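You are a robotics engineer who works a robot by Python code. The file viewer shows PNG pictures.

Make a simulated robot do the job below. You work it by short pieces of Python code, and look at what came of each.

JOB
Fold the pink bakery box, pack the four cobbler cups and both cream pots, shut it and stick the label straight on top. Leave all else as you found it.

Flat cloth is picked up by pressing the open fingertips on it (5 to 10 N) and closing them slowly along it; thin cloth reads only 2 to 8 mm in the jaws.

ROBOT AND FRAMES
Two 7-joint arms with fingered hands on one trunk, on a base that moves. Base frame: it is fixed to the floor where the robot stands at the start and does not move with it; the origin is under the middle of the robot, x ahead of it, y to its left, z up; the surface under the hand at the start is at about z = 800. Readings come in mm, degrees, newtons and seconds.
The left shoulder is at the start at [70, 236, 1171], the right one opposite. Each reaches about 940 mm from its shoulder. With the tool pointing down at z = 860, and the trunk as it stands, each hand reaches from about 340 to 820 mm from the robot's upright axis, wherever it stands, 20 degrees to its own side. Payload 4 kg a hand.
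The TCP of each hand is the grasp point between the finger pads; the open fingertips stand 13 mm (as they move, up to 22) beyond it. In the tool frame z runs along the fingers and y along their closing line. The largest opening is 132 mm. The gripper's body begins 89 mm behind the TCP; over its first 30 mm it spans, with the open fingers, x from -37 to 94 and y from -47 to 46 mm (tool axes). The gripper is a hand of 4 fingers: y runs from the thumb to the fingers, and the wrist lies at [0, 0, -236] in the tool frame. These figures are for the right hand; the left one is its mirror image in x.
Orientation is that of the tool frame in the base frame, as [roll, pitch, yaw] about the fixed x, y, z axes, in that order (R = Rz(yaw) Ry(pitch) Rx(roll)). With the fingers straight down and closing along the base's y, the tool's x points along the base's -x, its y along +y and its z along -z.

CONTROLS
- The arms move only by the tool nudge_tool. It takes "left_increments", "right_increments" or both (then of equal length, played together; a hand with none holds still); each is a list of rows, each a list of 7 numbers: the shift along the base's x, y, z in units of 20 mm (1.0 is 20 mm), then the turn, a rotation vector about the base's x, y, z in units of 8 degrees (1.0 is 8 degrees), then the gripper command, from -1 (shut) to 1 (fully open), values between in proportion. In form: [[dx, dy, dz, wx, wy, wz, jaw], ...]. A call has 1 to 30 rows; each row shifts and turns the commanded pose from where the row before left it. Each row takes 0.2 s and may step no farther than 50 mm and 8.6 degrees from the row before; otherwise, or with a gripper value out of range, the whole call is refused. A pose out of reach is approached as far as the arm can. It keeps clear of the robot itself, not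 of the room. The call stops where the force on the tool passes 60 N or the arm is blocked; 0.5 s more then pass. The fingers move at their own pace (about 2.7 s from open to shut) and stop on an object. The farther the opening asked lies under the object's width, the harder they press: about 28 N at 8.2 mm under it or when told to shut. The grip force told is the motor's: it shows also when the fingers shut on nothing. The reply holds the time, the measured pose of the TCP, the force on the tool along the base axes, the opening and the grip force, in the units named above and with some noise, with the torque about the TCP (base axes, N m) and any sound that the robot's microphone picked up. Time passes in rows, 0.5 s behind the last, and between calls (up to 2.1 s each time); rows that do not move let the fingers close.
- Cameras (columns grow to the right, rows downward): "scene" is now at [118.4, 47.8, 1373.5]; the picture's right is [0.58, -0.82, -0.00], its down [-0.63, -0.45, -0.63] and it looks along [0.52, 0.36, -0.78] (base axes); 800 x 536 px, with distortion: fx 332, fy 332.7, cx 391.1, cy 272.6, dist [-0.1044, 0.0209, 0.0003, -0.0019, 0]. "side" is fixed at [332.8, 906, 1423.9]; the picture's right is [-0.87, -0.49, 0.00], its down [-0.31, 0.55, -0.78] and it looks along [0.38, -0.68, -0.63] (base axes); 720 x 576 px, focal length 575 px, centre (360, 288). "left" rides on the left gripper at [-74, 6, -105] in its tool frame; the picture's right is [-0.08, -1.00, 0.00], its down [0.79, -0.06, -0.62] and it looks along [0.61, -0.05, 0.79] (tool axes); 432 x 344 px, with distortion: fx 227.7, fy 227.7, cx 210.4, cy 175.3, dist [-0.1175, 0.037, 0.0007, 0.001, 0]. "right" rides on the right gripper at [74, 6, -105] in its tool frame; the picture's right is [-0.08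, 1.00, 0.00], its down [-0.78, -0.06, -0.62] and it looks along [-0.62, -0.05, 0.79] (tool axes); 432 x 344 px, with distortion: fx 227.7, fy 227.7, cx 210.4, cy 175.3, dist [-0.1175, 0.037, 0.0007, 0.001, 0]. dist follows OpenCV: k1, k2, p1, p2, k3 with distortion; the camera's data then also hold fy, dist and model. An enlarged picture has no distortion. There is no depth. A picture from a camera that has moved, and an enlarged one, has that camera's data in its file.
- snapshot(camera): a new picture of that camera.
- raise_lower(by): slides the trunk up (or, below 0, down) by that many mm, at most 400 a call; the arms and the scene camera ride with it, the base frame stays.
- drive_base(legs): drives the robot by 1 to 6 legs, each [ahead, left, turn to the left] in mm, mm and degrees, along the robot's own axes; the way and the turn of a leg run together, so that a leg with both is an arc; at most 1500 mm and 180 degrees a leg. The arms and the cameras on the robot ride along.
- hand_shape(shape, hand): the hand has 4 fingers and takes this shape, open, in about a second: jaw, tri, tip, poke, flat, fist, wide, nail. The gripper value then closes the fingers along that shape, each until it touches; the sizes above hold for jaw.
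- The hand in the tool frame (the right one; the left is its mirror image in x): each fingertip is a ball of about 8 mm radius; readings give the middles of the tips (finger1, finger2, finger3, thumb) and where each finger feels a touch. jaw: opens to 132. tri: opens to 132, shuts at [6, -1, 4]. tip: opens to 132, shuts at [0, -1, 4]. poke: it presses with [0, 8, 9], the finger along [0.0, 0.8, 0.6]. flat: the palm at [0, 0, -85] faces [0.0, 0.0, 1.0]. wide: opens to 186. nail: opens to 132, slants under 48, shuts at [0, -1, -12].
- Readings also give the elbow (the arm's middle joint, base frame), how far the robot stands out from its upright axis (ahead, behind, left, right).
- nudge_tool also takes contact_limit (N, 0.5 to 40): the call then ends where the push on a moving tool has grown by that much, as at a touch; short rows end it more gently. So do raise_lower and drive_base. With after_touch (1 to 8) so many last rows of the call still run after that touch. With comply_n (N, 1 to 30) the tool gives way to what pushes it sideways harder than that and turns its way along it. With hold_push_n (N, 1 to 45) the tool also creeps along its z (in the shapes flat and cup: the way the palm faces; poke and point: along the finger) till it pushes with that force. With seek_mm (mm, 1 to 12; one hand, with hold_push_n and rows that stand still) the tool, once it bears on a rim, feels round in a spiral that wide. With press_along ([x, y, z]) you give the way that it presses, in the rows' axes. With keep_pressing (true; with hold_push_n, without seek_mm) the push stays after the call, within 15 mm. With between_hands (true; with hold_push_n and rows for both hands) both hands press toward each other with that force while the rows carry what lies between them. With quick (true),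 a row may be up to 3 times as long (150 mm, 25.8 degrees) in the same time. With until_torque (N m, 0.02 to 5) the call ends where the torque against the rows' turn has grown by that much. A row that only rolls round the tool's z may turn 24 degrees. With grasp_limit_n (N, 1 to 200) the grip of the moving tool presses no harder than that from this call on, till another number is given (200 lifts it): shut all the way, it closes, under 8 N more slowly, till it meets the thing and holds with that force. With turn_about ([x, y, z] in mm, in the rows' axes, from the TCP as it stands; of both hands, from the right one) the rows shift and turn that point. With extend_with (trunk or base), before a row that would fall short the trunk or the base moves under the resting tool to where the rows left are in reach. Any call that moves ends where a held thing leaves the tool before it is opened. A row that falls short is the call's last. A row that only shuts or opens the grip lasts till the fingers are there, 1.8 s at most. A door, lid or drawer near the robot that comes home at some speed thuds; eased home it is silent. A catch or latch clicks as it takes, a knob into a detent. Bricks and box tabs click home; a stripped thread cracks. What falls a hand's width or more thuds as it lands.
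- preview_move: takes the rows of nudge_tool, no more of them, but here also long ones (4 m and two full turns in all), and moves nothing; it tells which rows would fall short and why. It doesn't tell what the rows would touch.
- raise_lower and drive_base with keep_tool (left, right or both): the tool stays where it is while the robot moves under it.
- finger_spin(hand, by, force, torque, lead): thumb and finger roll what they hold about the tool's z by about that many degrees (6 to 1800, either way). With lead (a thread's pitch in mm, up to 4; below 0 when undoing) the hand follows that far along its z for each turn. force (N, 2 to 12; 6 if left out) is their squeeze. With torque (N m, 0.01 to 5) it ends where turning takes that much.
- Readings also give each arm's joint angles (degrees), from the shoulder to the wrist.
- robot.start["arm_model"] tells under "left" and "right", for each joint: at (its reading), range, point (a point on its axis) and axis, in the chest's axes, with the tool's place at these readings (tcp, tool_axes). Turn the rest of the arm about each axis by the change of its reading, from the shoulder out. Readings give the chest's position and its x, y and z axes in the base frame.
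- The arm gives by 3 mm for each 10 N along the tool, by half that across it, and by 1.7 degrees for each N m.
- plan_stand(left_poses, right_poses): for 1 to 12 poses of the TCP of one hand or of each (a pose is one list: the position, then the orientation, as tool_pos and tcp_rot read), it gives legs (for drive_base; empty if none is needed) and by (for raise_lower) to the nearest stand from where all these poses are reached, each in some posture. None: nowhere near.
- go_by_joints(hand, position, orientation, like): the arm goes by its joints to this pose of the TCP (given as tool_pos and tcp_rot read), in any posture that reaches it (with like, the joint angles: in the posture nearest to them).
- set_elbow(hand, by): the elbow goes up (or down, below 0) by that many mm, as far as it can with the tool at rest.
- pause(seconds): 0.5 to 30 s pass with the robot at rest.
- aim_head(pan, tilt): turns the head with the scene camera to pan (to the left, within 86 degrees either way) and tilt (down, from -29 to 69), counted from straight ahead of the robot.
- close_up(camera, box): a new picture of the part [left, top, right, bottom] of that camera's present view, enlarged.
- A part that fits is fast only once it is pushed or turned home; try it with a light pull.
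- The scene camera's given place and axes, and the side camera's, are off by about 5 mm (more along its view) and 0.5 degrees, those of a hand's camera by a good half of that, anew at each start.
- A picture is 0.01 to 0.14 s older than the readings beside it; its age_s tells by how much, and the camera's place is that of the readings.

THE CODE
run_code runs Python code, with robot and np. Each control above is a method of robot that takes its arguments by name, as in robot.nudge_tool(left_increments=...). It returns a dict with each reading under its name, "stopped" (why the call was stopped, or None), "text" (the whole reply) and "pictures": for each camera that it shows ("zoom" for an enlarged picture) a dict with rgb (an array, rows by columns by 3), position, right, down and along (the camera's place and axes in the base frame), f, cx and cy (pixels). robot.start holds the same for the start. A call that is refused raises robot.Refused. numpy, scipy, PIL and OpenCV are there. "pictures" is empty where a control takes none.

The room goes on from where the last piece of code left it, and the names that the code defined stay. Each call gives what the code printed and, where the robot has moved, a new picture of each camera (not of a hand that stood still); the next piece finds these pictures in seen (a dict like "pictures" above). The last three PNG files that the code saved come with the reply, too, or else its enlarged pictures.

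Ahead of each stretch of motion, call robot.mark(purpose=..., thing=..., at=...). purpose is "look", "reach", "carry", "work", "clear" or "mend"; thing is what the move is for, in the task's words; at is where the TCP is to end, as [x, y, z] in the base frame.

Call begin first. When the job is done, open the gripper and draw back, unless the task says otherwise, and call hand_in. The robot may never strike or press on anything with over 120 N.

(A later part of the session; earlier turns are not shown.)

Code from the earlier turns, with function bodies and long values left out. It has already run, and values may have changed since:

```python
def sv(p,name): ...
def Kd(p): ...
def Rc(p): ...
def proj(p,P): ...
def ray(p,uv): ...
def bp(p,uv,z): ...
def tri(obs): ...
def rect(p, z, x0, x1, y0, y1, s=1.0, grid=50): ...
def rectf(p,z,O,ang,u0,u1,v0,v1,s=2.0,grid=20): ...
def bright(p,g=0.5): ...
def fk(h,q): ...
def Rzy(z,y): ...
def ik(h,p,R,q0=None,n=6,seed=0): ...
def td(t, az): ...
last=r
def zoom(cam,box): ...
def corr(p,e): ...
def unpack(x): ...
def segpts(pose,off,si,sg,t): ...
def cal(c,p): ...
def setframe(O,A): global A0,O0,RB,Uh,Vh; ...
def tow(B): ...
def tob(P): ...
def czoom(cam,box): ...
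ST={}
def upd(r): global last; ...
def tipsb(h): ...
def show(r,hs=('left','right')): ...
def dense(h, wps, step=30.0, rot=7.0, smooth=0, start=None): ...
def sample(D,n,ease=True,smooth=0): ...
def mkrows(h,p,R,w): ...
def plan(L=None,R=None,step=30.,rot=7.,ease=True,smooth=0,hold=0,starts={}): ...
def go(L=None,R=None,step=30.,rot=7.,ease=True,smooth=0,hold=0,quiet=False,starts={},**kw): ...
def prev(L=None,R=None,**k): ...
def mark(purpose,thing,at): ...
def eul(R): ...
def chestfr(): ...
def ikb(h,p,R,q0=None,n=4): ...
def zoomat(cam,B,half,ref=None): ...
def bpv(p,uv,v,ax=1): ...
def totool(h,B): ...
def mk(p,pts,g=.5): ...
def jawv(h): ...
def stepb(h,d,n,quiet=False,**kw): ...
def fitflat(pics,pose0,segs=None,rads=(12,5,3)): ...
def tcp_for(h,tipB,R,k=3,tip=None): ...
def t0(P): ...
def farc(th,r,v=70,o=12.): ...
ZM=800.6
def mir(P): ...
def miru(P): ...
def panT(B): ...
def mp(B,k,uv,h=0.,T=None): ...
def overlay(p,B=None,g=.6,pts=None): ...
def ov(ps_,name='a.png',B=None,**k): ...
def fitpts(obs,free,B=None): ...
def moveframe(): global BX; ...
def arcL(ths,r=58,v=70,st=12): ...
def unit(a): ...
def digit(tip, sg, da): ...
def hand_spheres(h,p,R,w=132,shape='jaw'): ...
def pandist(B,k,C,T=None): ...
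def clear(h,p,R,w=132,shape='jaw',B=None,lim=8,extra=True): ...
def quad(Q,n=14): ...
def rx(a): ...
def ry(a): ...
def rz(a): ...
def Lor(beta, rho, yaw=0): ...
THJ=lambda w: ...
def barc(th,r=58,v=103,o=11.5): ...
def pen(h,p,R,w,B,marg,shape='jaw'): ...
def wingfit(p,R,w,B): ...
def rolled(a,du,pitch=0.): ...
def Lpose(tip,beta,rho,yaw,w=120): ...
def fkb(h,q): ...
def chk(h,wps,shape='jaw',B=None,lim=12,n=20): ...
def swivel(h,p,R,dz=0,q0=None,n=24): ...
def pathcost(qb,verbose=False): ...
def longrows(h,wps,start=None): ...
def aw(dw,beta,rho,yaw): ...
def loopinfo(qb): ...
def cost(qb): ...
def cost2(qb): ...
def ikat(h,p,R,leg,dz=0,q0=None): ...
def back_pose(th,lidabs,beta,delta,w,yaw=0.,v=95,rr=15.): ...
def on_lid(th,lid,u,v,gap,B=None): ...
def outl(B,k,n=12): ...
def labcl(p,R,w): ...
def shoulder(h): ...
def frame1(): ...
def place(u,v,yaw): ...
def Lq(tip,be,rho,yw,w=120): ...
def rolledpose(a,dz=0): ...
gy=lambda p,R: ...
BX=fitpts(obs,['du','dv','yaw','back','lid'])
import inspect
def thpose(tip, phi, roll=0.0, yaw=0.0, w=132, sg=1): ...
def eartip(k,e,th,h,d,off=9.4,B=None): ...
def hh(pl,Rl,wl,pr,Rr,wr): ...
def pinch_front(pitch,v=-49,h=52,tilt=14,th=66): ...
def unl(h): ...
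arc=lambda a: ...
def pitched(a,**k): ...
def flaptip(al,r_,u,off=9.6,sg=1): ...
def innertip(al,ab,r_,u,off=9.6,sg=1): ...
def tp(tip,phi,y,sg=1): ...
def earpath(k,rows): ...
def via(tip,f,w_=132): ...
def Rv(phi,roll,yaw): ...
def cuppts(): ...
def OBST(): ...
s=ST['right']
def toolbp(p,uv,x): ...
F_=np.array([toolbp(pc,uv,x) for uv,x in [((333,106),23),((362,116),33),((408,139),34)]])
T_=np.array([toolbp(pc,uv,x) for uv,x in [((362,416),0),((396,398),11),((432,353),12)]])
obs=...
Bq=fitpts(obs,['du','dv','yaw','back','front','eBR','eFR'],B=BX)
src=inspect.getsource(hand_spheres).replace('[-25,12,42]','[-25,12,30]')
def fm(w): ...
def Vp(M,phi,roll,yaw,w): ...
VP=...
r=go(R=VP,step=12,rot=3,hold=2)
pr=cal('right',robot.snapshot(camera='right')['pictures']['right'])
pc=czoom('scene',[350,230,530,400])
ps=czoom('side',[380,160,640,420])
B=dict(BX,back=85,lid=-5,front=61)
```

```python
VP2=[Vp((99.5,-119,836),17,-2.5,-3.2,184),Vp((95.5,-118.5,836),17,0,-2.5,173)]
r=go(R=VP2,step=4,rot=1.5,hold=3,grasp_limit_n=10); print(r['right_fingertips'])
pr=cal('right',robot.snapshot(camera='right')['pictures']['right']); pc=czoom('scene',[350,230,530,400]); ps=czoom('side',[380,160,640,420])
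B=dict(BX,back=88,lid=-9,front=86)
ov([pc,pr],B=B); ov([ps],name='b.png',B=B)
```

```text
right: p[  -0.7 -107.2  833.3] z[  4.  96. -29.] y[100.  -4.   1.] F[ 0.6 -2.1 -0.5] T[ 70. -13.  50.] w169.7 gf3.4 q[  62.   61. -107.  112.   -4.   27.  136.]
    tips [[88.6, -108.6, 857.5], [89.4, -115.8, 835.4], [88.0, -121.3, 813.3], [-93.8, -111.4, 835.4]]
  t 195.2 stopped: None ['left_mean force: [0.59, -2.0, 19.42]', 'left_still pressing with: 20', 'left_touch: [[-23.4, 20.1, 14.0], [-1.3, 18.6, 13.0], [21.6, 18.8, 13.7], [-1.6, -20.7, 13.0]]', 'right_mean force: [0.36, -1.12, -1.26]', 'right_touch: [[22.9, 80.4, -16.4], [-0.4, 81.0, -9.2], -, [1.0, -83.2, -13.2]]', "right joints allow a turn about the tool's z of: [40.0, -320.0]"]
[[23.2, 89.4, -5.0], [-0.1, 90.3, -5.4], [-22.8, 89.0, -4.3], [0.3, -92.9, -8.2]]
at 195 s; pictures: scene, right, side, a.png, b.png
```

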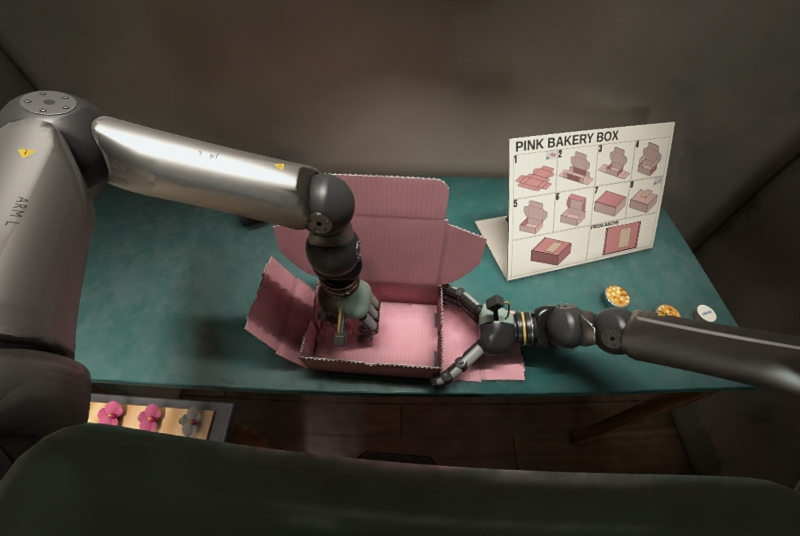

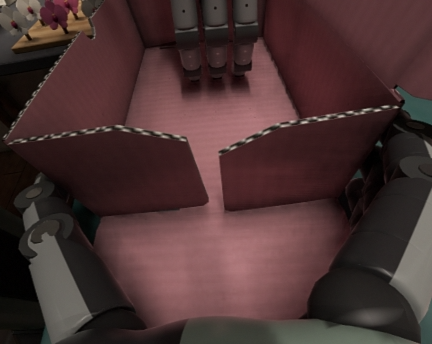

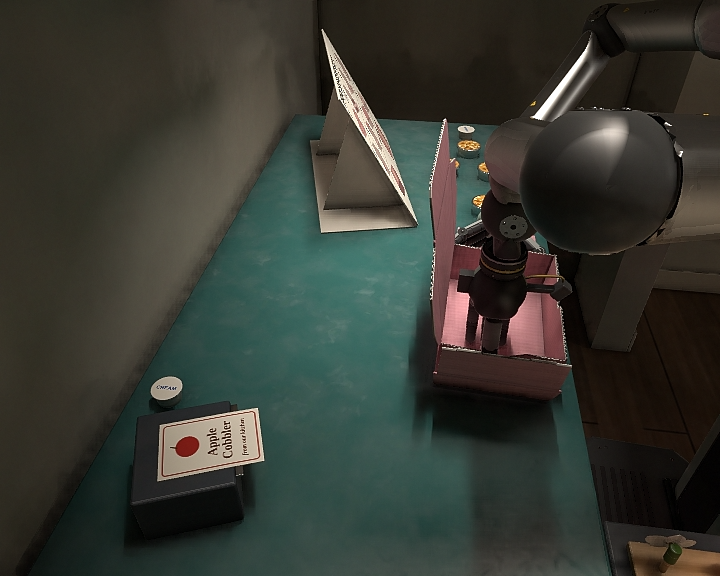

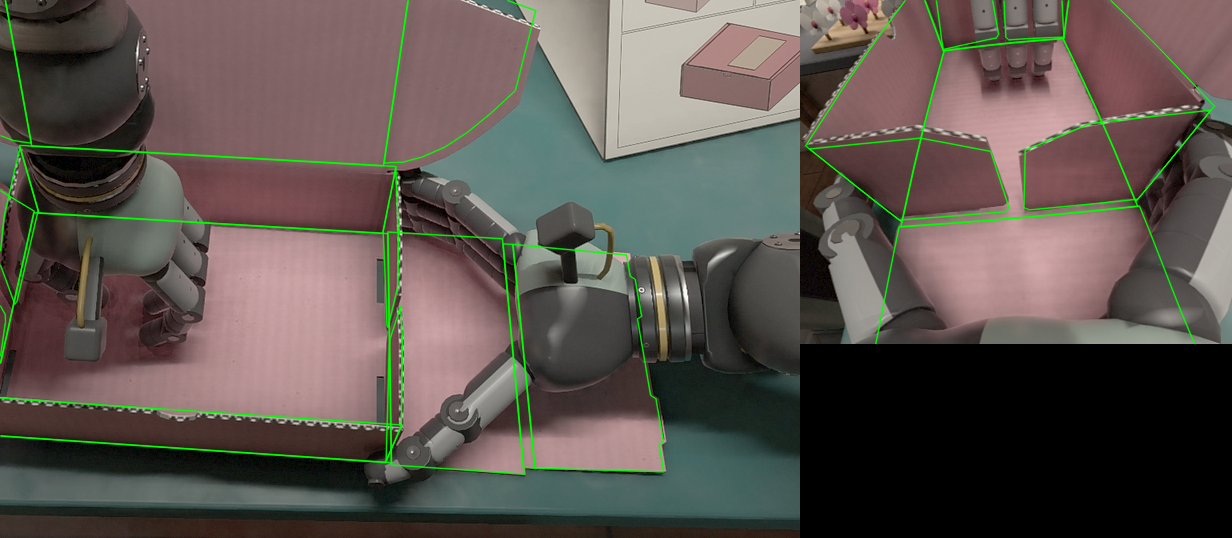

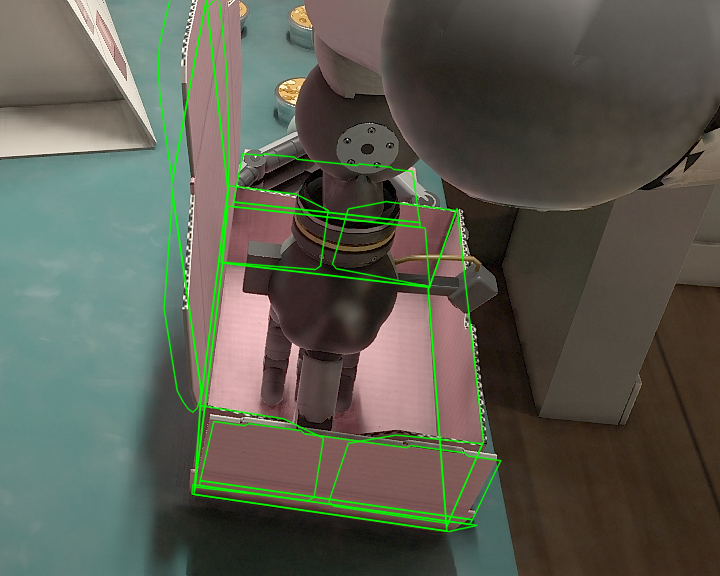

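```python
def walls(pr,pc,ps,o):
    return fitpts(o,['back','front','lid'],B=dict(BX,back=90,front=85,lid=-7))
obs=[(pr,(401,103),'back',(157,-119.5)),(pr,(4,141),'front',(-157,-119.5)),(pc,(398,171),'back',(157,-119.5)),(pc,(402,432),'front',(-157,-119.5)),(ps,(488,443),'front',(-157,119.5)),(ps,(462,210),'front',(-157,-119.5)),(ps,(208,407),'back',(157,119.5)),(ps,(185,309),'wL',(281,180.7)),(pc,(540,29),'wR',(281,-180.7))]
Bq=walls(pr,pc,ps,obs)
```

```text
{'back': 91.6, 'front': 83.7, 'lid': -9.4} res [1.9 4.1 1.7 0.8 0.7 1.2 2.  1.1 2.5]
at 195 s; pictures: none, as the robot has not moved
```

```python
r=stepb('right',[2.8,0,0],2)
BX.update(back=89.,front=88.,lid=-9.4)
def POpose(P,phi,w,u=0.,sg=1):
    R=rx(sg*phi)@Rzy([0,-sg,0],[0,0,1]); return (np.array([u,sg*P[0],P[1]])-R@np.array([0,w/2+8,5.]),R,w)
def Pat(al,b,r_,off=10.):
    s1=min(b-al,93); a=np.radians(al); c2=np.array([123+78.3*np.cos(a),ZM+78.3*np.sin(a)])+6.7*np.array([np.cos(np.radians(al+s1)),np.sin(np.radians(al+s1))]); bb=np.radians(b)
    return c2+r_*np.array([np.cos(bb),np.sin(bb)])+off*np.array([np.sin(bb),-np.cos(bb)]),s1
def rollpose(al,b,r_,zO=None,phi=None,w=None,u=0.,sg=1,vO=134.):
    P,s1=Pat(al,b,r_)
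    if zO is not None: d=P-np.array([vO,zO]); w=np.linalg.norm(d)-18; phi=np.degrees(np.arctan2(-d[0],d[1]))
    S='L' if sg>0 else 'R'
    return POpose(P,phi,w,u,sg),dict(BX,**{'o'+S:al,'s'+S:s1,'i'+S:b-al-s1})
LT=[POpose((38,890),90,36,6),POpose((115,963),88,54,3),POpose((183,966),70,62),POpose((217,947),50,62),POpose((211,922),37,62)]
RA=[rollpose(52,72,68,phi=36,w=62),rollpose(66,89,64,phi=34,w=62),rollpose(81,107,60,phi=34,w=62),rollpose(90.5,125,57,phi=36,w=62),rollpose(90.5,150,55,zO=861),rollpose(90.5,180,55,zO=858)]
RB_=[rollpose(90.5,210,55,zO=853),rollpose(90.5,235,55,zO=839),rollpose(90.5,255,55,zO=828),rollpose(90.5,270,56,zO=822.5)]
q=ST['left']['q']
for wp in LT:
    e,q=ikb('left',wp[0],wp[1],q,1); print(wp[0].round(0),round(e,1),q.round(0),clear('left',*wp,lim=10))
for wp,B in RA+RB_:
    e,q=ikb('left',wp[0],wp[1],q,1); print(wp[0].round(0),round(wp[2]),round(np.degrees(np.arcsin(-wp[1][2,2]))),round(e,1),q.round(0),clear('left',*wp,B=B,lim=8))
pl_,Rl_=unl('left'); prev(L=LT+[w_[0] for w_ in RA],starts={'left':(pl_,Rl_)})
```

```text
right: p[   1.7 -107.5  833.7] z[  4.  96. -29.] y[100.  -4.   1.] F[-0.7 -1.1 -1.3] T[ 51.  25. 110.] w165.7 gf0.3 q[  62.   61. -106.  112.   -4.   27.  136.]
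    tips [[91.0, -109.4, 857.9], [93.1, -117.4, 836.1], [93.3, -124.2, 814.2], [-93.6, -112.2, 836.6]]
  t 196.2 stopped: None ['left_still pressing with: 20', 'left_touch: [[-23.1, 19.2, 13.2], [-1.5, 19.1, 12.9], [22.0, 18.2, 12.4], [-1.6, -20.0, 13.1]]', 'right_touch: [[24.0, 79.9, -17.5], -, -, [1.2, -84.1, -15.0]]', "right joints allow a turn about the tool's z of: [40.0, -320.0]"]
[  6.  64. 895.] 0.0 [ 115.   30. -120.  126.  -64.    8.   93.] []
[  3. 150. 967.] 0.0 [ 128.   48. -121.  131.  -70.   18.   81.] []
[  0. 221. 957.] 0.0 [ 114.   77. -108.  126.  -75.   21.   53.] []
[  0. 250. 926.] 0.0 [ 69.  87. -74. 115. -66.  33.  33.] []
[  0. 238. 894.] 0.0 [ 48.  87. -65. 108. -53.  42.  28.] []
[  0. 231. 902.] 62 36 0.0 [ 47.  87. -63. 109. -52.  43.  30.] ['iL:f-23d 1o']
[  0. 192. 913.] 62 34 0.0 [ 45.  86. -60. 114. -48.  40.  36.] ['iL:f-23d 1o']
[  0. 151. 915.] 62 34 0.0 [ 46.  83. -61. 118. -45.  35.  41.] ['iL:f-23d 1o']
[  0. 121. 908.] 62 36 0.0 [ 49.  80. -64. 121. -45.  29.  45.] ['iL:f-23d 1o']
[  0. 107. 894.] 65 46 0.0 [ 64.  75. -76. 125. -52.  18.  51.] ['eFL:thd 2o', 'eBL:thd 5o', 'oL:thd 1o', 'iL:f-23d 1o']
[  0.  98. 878.] 62 67 0.0 [  92.   62. -101.  129.  -61.    5.   67.] ['eFL:thd 2o', 'eBL:thd 5o', 'oL:thd 1o', 'iL:f-23d 1o']
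[  0.  98. 861.] 53 85 0.0 [ 106.   42. -117.  128.  -65.    1.   83.] ['eFL:thd 1o', 'eBL:thd 4o', 'oL:thd 1o', 'sL:tht 6i', 'iL:f-23d 1o']
[  0. 104. 844.] 40 90 0.0 [ 107.   37. -121.  126.  -65.   -1.   86.] ['eFL:thd 1o', 'eBL:thd 4o', 'oL:thd 0o', 'iL:f-23d 1o']
[  0. 112. 833.] 24 90 0.0 [ 105.   38. -121.  125.  -66.   -2.   85.] ['eFL:thd 1o', 'eBL:thd 4o', 'oL:thd 0o', 'iL:f-23d 1o']
[  0. 119. 827.] 10 90 0.0 [ 104.   39. -121.  125.  -66.   -3.   83.] ['eFL:thd 1o', 'eBL:thd 4o', 'oL:thd 0o', 'iL:f-23d 1o']
every row is in reach
left fingertips at the last pose, as now bent (base frame): [[427.0, 300.0, 880.0], [449.0, 307.0, 880.0], [470.0, 315.0, 880.0], [437.0, 342.0, 868.0]]
at 196 s; pictures: scene, side
```

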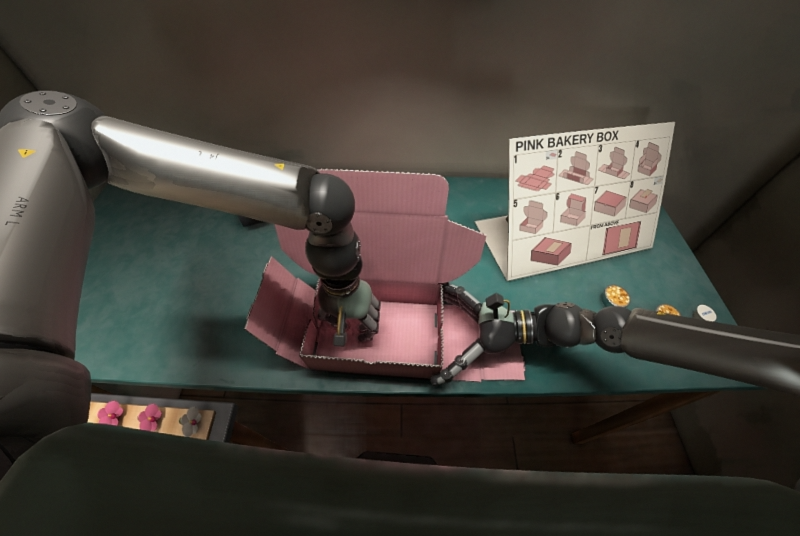

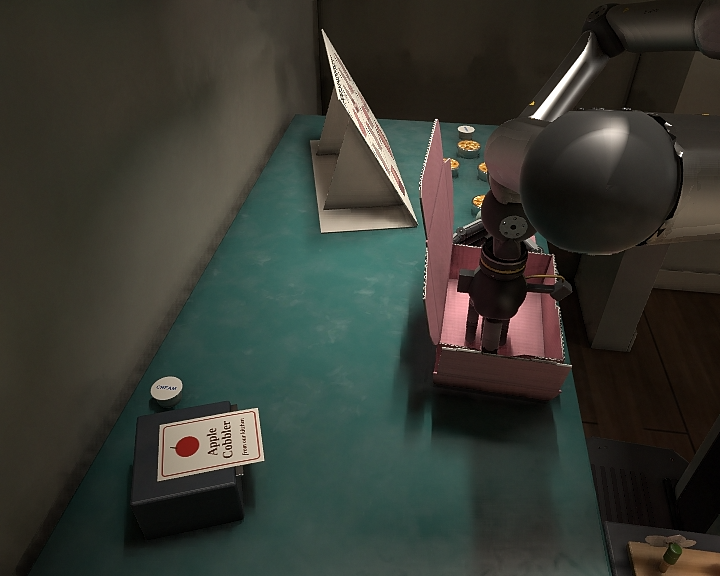

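```python
pr=cal('right',robot.snapshot(camera='right')['pictures']['right']); pc=czoom('scene',[350,230,530,400]); ps=czoom('side',[380,160,640,420])
B=dict(BX,back=88,lid=-9.4,front=85)
ov([pc,pr],B=B); ov([ps],name='b.png',B=B); print(last['right_fingertips'])
```

```text
[[23.2, 89.4, -5.0], [0.0, 91.7, -6.2], [-22.9, 92.1, -6.3], [0.8, -95.0, -9.4]]
at 196 s; pictures: a.png, b.png
```

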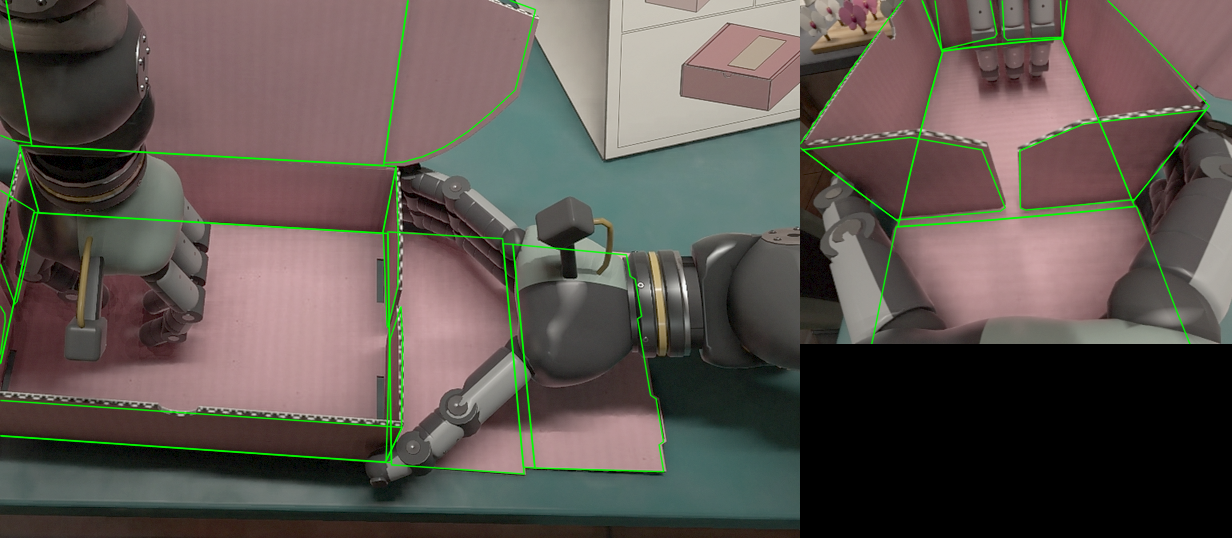

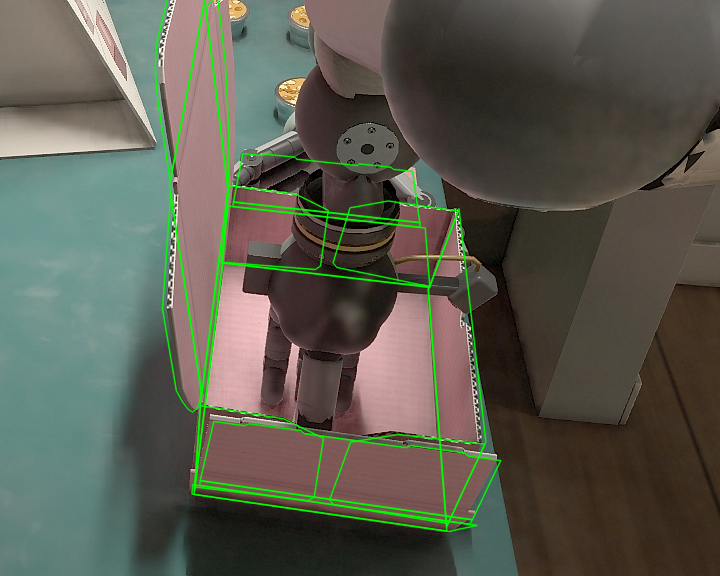

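```python
pl_,Rl_=unl('left')
mark('reach','left inner wall of the pink bakery box',LT[-1][0])
r=go(L=[(pl_+[0,0,20],Rl_,30,14)]+LT,starts={'left':(pl_,Rl_)},smooth=1); show(r,['right'])
pr=cal('right',robot.snapshot(camera='right')['pictures']['right']); pc=czoom('scene',[220,220,500,410]); ps=czoom('side',[380,200,640,440])
ov([pc,pr]); ov([ps],name='b.png')
```

```text
left: p[ -1.9 243.4 892. ] z[ -1. -80. -61.] y[ -0. -61.  80.] F[-0.8 -0.2  0.3] T[ 6. 19. 30.] w61.2 gf0.1 q[ 109.   87. -128.  109.  -49.   43.   29.]
    tips [[-25.4, 216.9, 918.9], [-1.5, 215.6, 920.0], [20.9, 215.6, 919.9], [-1.7, 265.6, 859.0]]
  t 199.9 stopped: None ['right_touch: [[24.7, 81.3, -14.3], -, -, [1.2, -83.1, -12.9]]', "left joints allow a turn about the tool's z of: [200.0, -140.0]"]
right: p[   2.9 -103.9  834.4] z[  4.  95. -29.] y[100.  -4.   1.] F[-0.1  0.3 -0.6] T[25. 44. 20.] w165.2 gf0.3 q[  62.   61. -106.  112.   -4.   27.  136.]
    tips [[93.6, -106.6, 858.6], [94.3, -113.7, 836.7], [94.5, -120.5, 814.8], [-91.3, -108.6, 837.0]]
  t 199.9 stopped: None ['right_touch: [[24.7, 81.3, -14.3], -, -, [1.2, -83.1, -12.9]]', "left joints allow a turn about the tool's z of: [200.0, -140.0]"]
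at 200 s; pictures: scene, left, side, a.png, b.png
```

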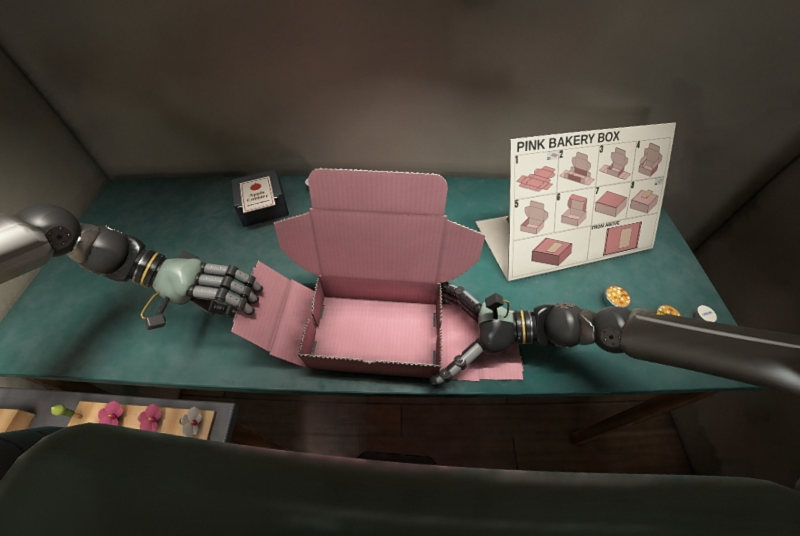

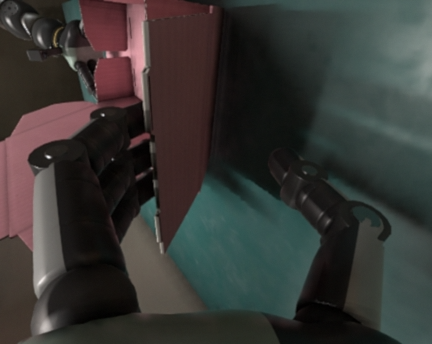

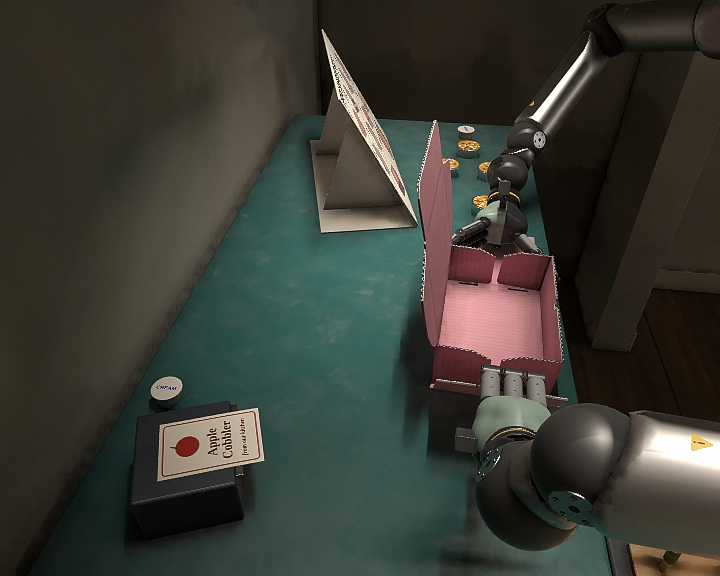

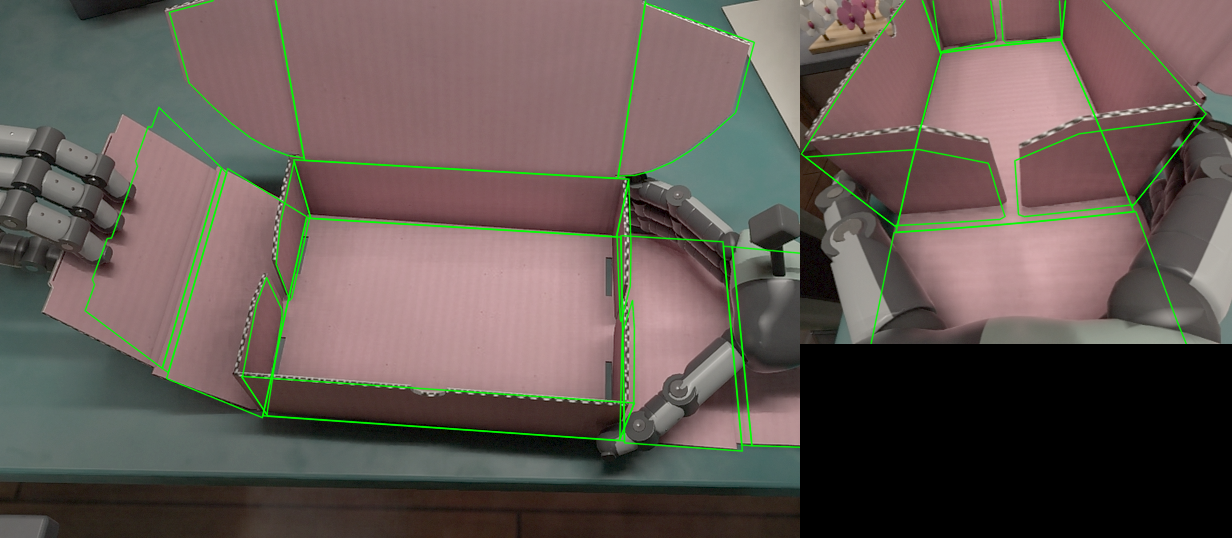

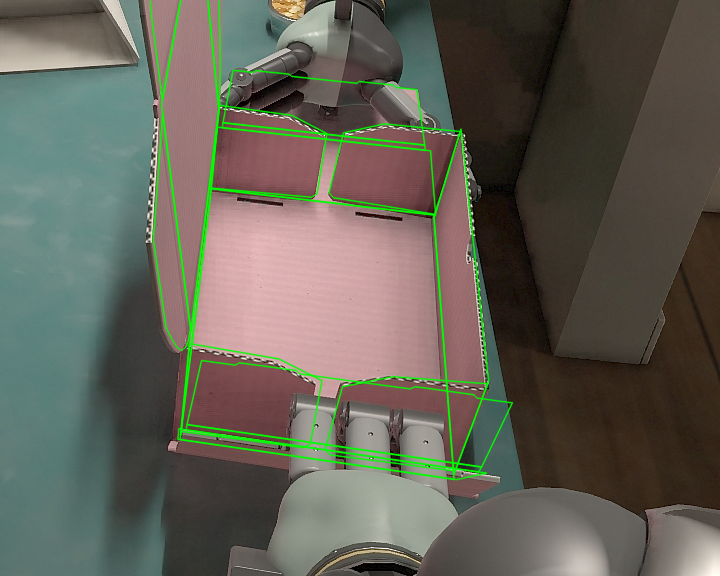

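```python
pl=cal('left',robot.snapshot(camera='left')['pictures']['left'])
obs=[(pc,(123,115),'iL',(73.3,284)),(pc,(43,312),'iL',(-73.3,284)),(pc,(153,373),'oL',(-80.3,201.3)),(pc,(226,169),'oL',(80.3,201.3)),(ps,(169,446),'iL',(73.3,284)),(ps,(500,479),'iL',(-73.3,284)),(pl,(163,252),'iL',(73.3,284)),
(pc,(290,159),'back',(157,119.5)),(pc,(238,373),'front',(-157,119.5)),(pc,(626,179),'back',(157,-119.5)),(pc,(626,403),'front',(-157,-119.5)),(ps,(191,347),'back',(157,119.5)),(ps,(486,386),'front',(-157,119.5)),(ps,(460,131),'front',(-157,-119.5)),(ps,(237,199),'base',(58.5,-116.5,1.35)),(ps,(402,219),'base',(-58.5,-116.5,1.35)),(pc,(609,258),'base',(58.5,-116.5,1.35)),(pc,(739,449),'oR',(-80.3,-201.3)),(pr,(401,103),'back',(157,-119.5)),(pr,(6,139),'front',(-157,-119.5))]
Bq=fitpts(obs,['du','dv','yaw','oL','sL','back','front'],B=dict(BX,oL=47,sL=5))
print(mp(Bq,'iL',(0,284)),pandist(Bq,'iL',tipsb('left'),panT(Bq)))
ov([pc,pl],B=Bq)
```

```text
{'du': 3.0, 'dv': 3.1, 'yaw': -0.6, 'oL': 44.7, 'sL': 8.9, 'back': 91.4, 'front': 86.5} res [1.9 1.4 0.8 6.4 7.9 2.5 3.  0.6 1.7 1.  0.9 3.  0.9 1.2 1.4 0.7 1.4 2.3 3.5 4.1]
[  5.2 230.9 922.2] (array([ 8.2,  9.7,  9.5, 64. ]), array([[-30.4, 272.9,   9.6],
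       [ -6.5, 273.1,  11.1],
       [ 15.9, 273.1,  10.8],
       [ -7.2, 253.7, -65.3]]))
at 200 s; pictures: a.png
```

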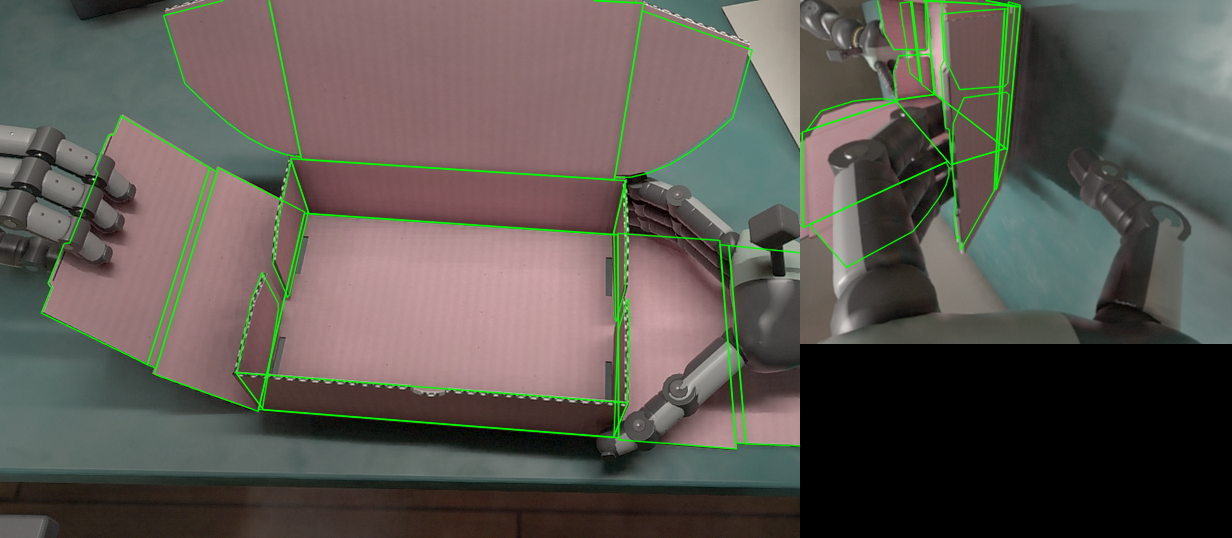

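```python
BX.update(Bq); BX['back']=90.5; moveframe()
print(tipsb('left').round(0), Pat(44.7,53.6,66))
HOP=[POpose((213,941),35,62,-2),POpose((241,944),30,62,0),POpose((248,922),25,62,0)]
RA=[rollpose(45,55,66,phi=23,w=62),rollpose(57,72,66,phi=27,w=62),rollpose(69,90,63,phi=31,w=62),rollpose(81,107,60,phi=34,w=62),rollpose(90.5,125,57,phi=36,w=62)]
p_,R_,w_=sample(dense('left',HOP),10)
for i in range(11): print(clear('left',p_[i],R_[i].as_matrix(),62,lim=7),end=' ')
for wp,B in RA: print(wp[0].round(0),clear('left',*wp,B=B,lim=8))
prev(L=HOP+[a for a,b in RA],step=14)
mark('mend','left inner wall of the pink bakery box',HOP[-1][0])
r=go(L=HOP,step=14)
pl=cal('left',robot.snapshot(camera='left')['pictures']['left']); pc=czoom('scene',[180,220,460,410])
ov([pc,pl])
```

```text
[[-30. 213. 919.]
 [ -7. 212. 920.]
 [ 16. 213. 920.]
 [ -7. 262. 859.]] (array([229.8, 908.3]), 8.899999999999999)
['iL:f-23d -2i'] ['iL:f-23d 1i'] [] [] [] [] [] [] [] [] [] [  0. 248. 876.] ['iL:f-23d 1o']
[  0. 220. 900.] ['iL:f-23d 1o']
[  0. 185. 913.] ['iL:f-23d 1o']
[  0. 151. 915.] ['iL:f-23d 1o']
[  0. 121. 908.] ['iL:f-23d 1o']
every row is in reach
left fingertips at the last pose, as now bent (base frame): [[427.0, 317.0, 936.0], [449.0, 323.0, 937.0], [471.0, 330.0, 937.0], [435.0, 369.0, 874.0]]
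left: p[  0.7 268.7 889.3] z[ -0. -91. -42.] y[ -0. -42.  91.] F[-0.9  0.9 -0.9] T[-57. -13. -10.] w61.2 gf0.1 q[ 102.   85. -129.   97.  -40.   60.   24.]
    tips [[-22.8, 248.5, 921.1], [1.1, 247.6, 922.6], [23.5, 247.7, 922.5], [0.9, 283.4, 852.3]]
  t 201.7 stopped: None ['right_touch: [[24.4, 81.4, -15.6], -, -, [0.4, -83.1, -13.5]]', "left joints allow a turn about the tool's z of: [200.0, -150.0]"]
at 202 s; pictures: scene, left, side, a.png
```

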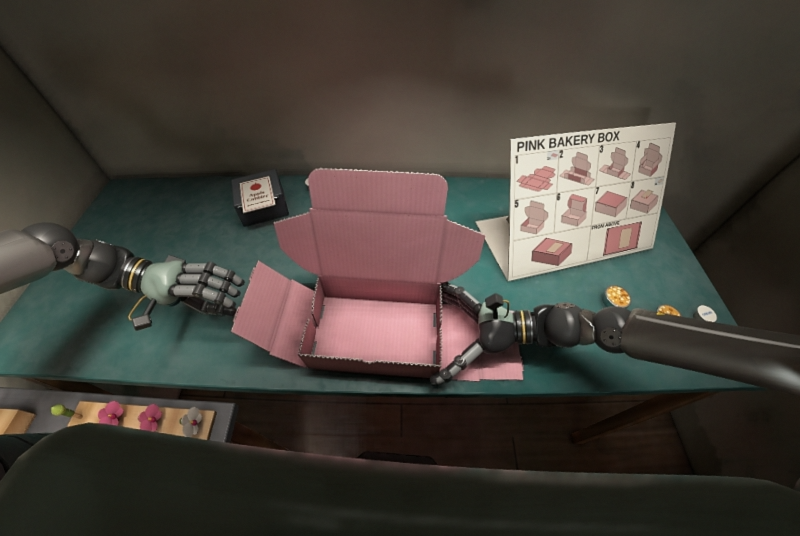

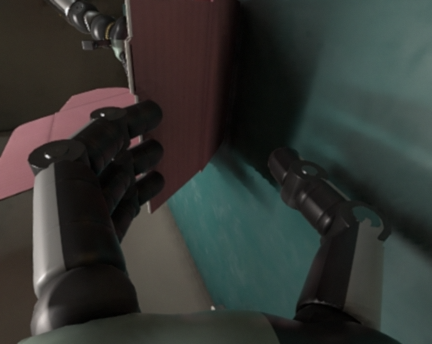

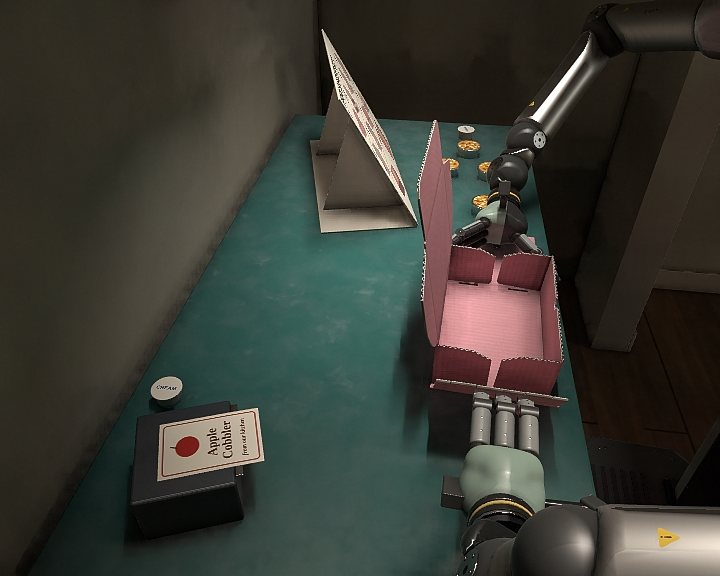

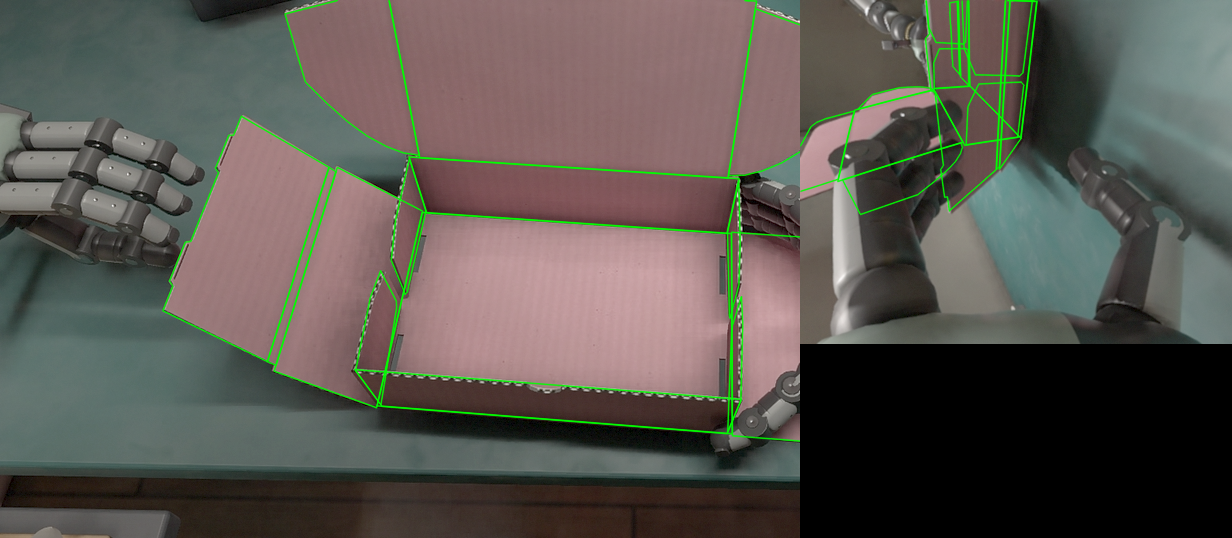

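```python
mark('work','left side wall of the pink bakery box',RA[-1][0][0])
r=go(L=[POpose((241,908),23,62,0)]+[a for a,b in RA],step=14,hold=2); show(r,['right'])
pl=cal('left',robot.snapshot(camera='left')['pictures']['left']); pc=czoom('scene',[250,220,490,410]); pr=cal('right',robot.snapshot(camera='right')['pictures']['right'])
ov([pc,pl],B=RA[-1][1]); ov([pr],name='b.png',B=RA[-1][1])
```

```text
left: p[  1.1 119.1 907.6] z[  0. -81. -58.] y[  1. -58.  81.] F[-0.6  1.9  1.3] T[-73.   2. -20.] w62.0 gf0.1 q[  99.   80. -120.  122.  -33.   31.   49.]
    tips [[-21.6, 91.6, 936.9], [1.7, 91.5, 936.5], [24.4, 92.5, 936.2], [0.9, 140.4, 874.0]]
  t 205.3 stopped: None ['left_mean force: [-0.54, 2.29, 1.06]', 'left_touch: [-, [-0.1, 39.7, 15.1], -, -]', 'right_mean force: [0.51, -1.6, 0.22]', 'right_touch: [[24.2, 81.3, -16.1], -, -, [0.5, -83.3, -14.5]]', "left joints allow a turn about the tool's z of: [220.0, -120.0]"]
right: p[   1.  -108.7  833.5] z[  3.  96. -29.] y[100.  -3.   1.] F[ 0.5 -0.7 -1.5] T[ 26. -19.  30.] w164.8 gf0.7 q[  62.   61. -106.  112.   -4.   27.  136.]
    tips [[91.6, -110.6, 857.7], [92.4, -117.6, 835.8], [92.7, -124.4, 813.9], [-93.2, -114.3, 836.1]]
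  t 205.3 stopped: None ['left_mean force: [-0.54, 2.29, 1.06]', 'left_touch: [-, [-0.1, 39.7, 15.1], -, -]', 'right_mean force: [0.51, -1.6, 0.22]', 'right_touch: [[24.2, 81.3, -16.1], -, -, [0.5, -83.3, -14.5]]', "left joints allow a turn about the tool's z of: [220.0, -120.0]"]
at 205 s; pictures: scene, left, side, a.png, b.png
```

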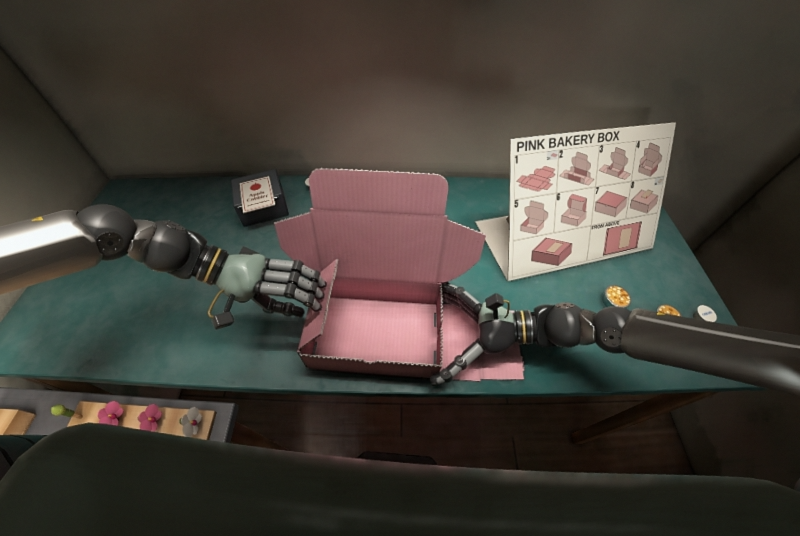

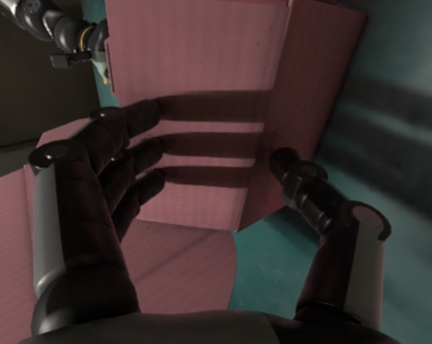

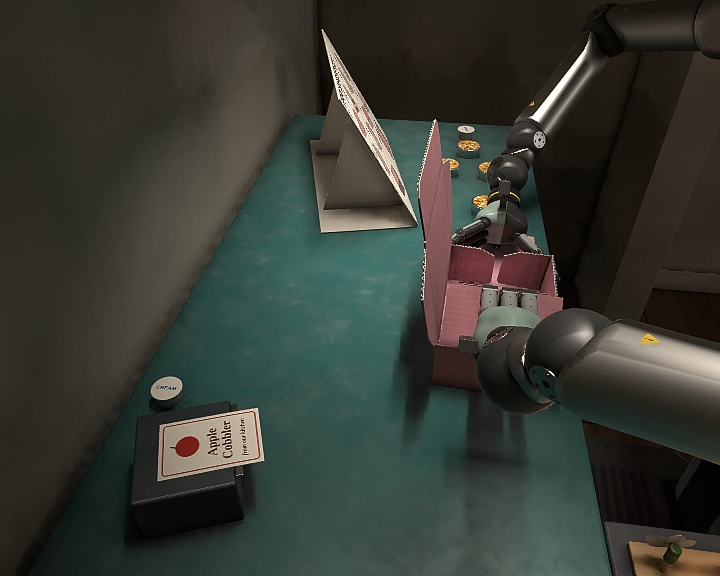

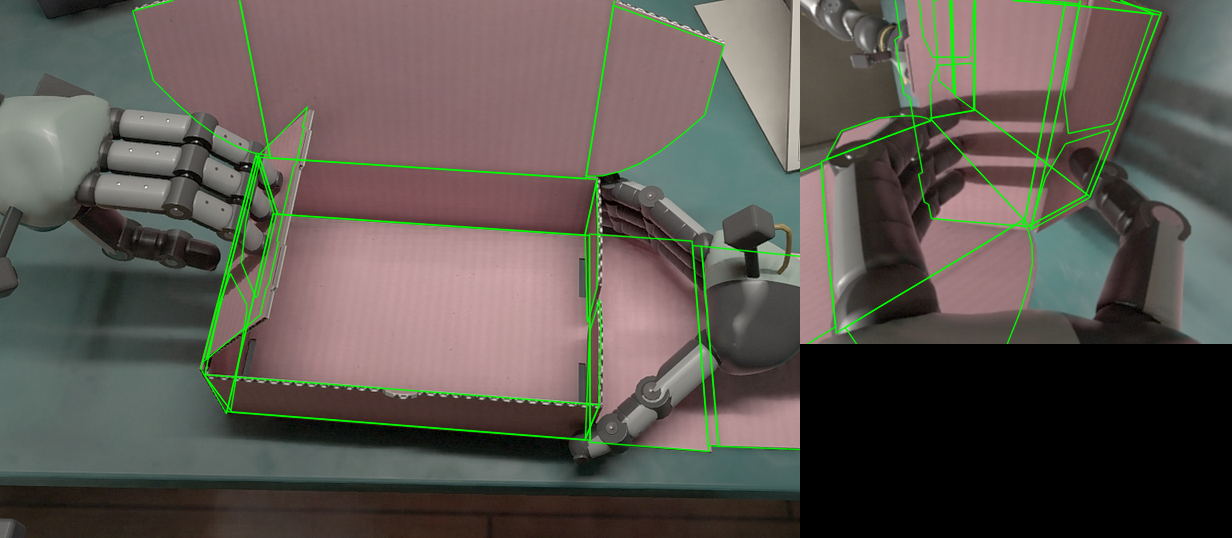

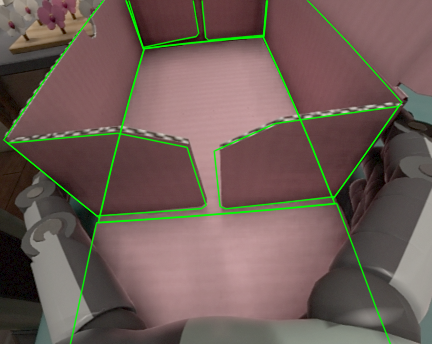

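```python
BX.update(dv=-1.2); moveframe()
RB1=[rollpose(90.5,150,55,zO=861),rollpose(90.5,180,55,zO=858),rollpose(90.5,205,55,zO=854)]
mark('work','left inner wall of the pink bakery box',[0,119,827])
r=go(L=[a for a,b in RB1],step=10,rot=6,hold=2); show(r,['right'])
pl=cal('left',robot.snapshot(camera='left')['pictures']['left']); pc=czoom('scene',[270,250,420,390]); pr=czoom('right',[110,0,330,175]); ps=czoom('side',[400,240,600,420])
ov([pc,pl],B=RB1[-1][1]); ov([ps,pr],name='b.png',B=RB1[-1][1])
```

```text
left: p[ -0.9  98.5 866. ] z[  0. -14. -99.] y[ -0. -99.  14.] F[0.3 2.1 2.9] T[-32.  63.  10.] w46.3 gf1.4 q[ 106.   45. -115.  129.  -64.    1.   81.]
    tips [[-23.3, 67.2, 865.1], [-0.8, 67.0, 865.2], [22.3, 67.1, 865.8], [-0.6, 128.9, 858.3]]
  t 208.0 stopped: None ['left_mean force: [-0.85, 2.31, 3.11]', 'left_touch: [[-24.1, 30.6, 13.6], -, -, [-0.2, -23.4, 4.1]]', 'right_mean force: [1.22, -2.82, -0.2]', 'right_touch: [[23.9, 81.6, -18.6], -, -, [1.0, -83.0, -16.2]]', "left joints allow a turn about the tool's z of: [250.0, -90.0]"]
right: p[   1.4 -109.1  834.9] z[  3.  96. -29.] y[100.  -3.   0.] F[ 0.4 -2.7  0.3] T[53. 35.  0.] w166.1 gf0.7 q[  62.   61. -106.  112.   -4.   27.  136.]
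    tips [[93.5, -112.3, 859.1], [92.8, -118.0, 837.1], [93.1, -124.8, 815.2], [-92.8, -114.7, 837.5]]
  t 208.0 stopped: None ['left_mean force: [-0.85, 2.31, 3.11]', 'left_touch: [[-24.1, 30.6, 13.6], -, -, [-0.2, -23.4, 4.1]]', 'right_mean force: [1.22, -2.82, -0.2]', 'right_touch: [[23.9, 81.6, -18.6], -, -, [1.0, -83.0, -16.2]]', "left joints allow a turn about the tool's z of: [250.0, -90.0]"]
at 208 s; pictures: scene, left, side, a.png, b.png
```

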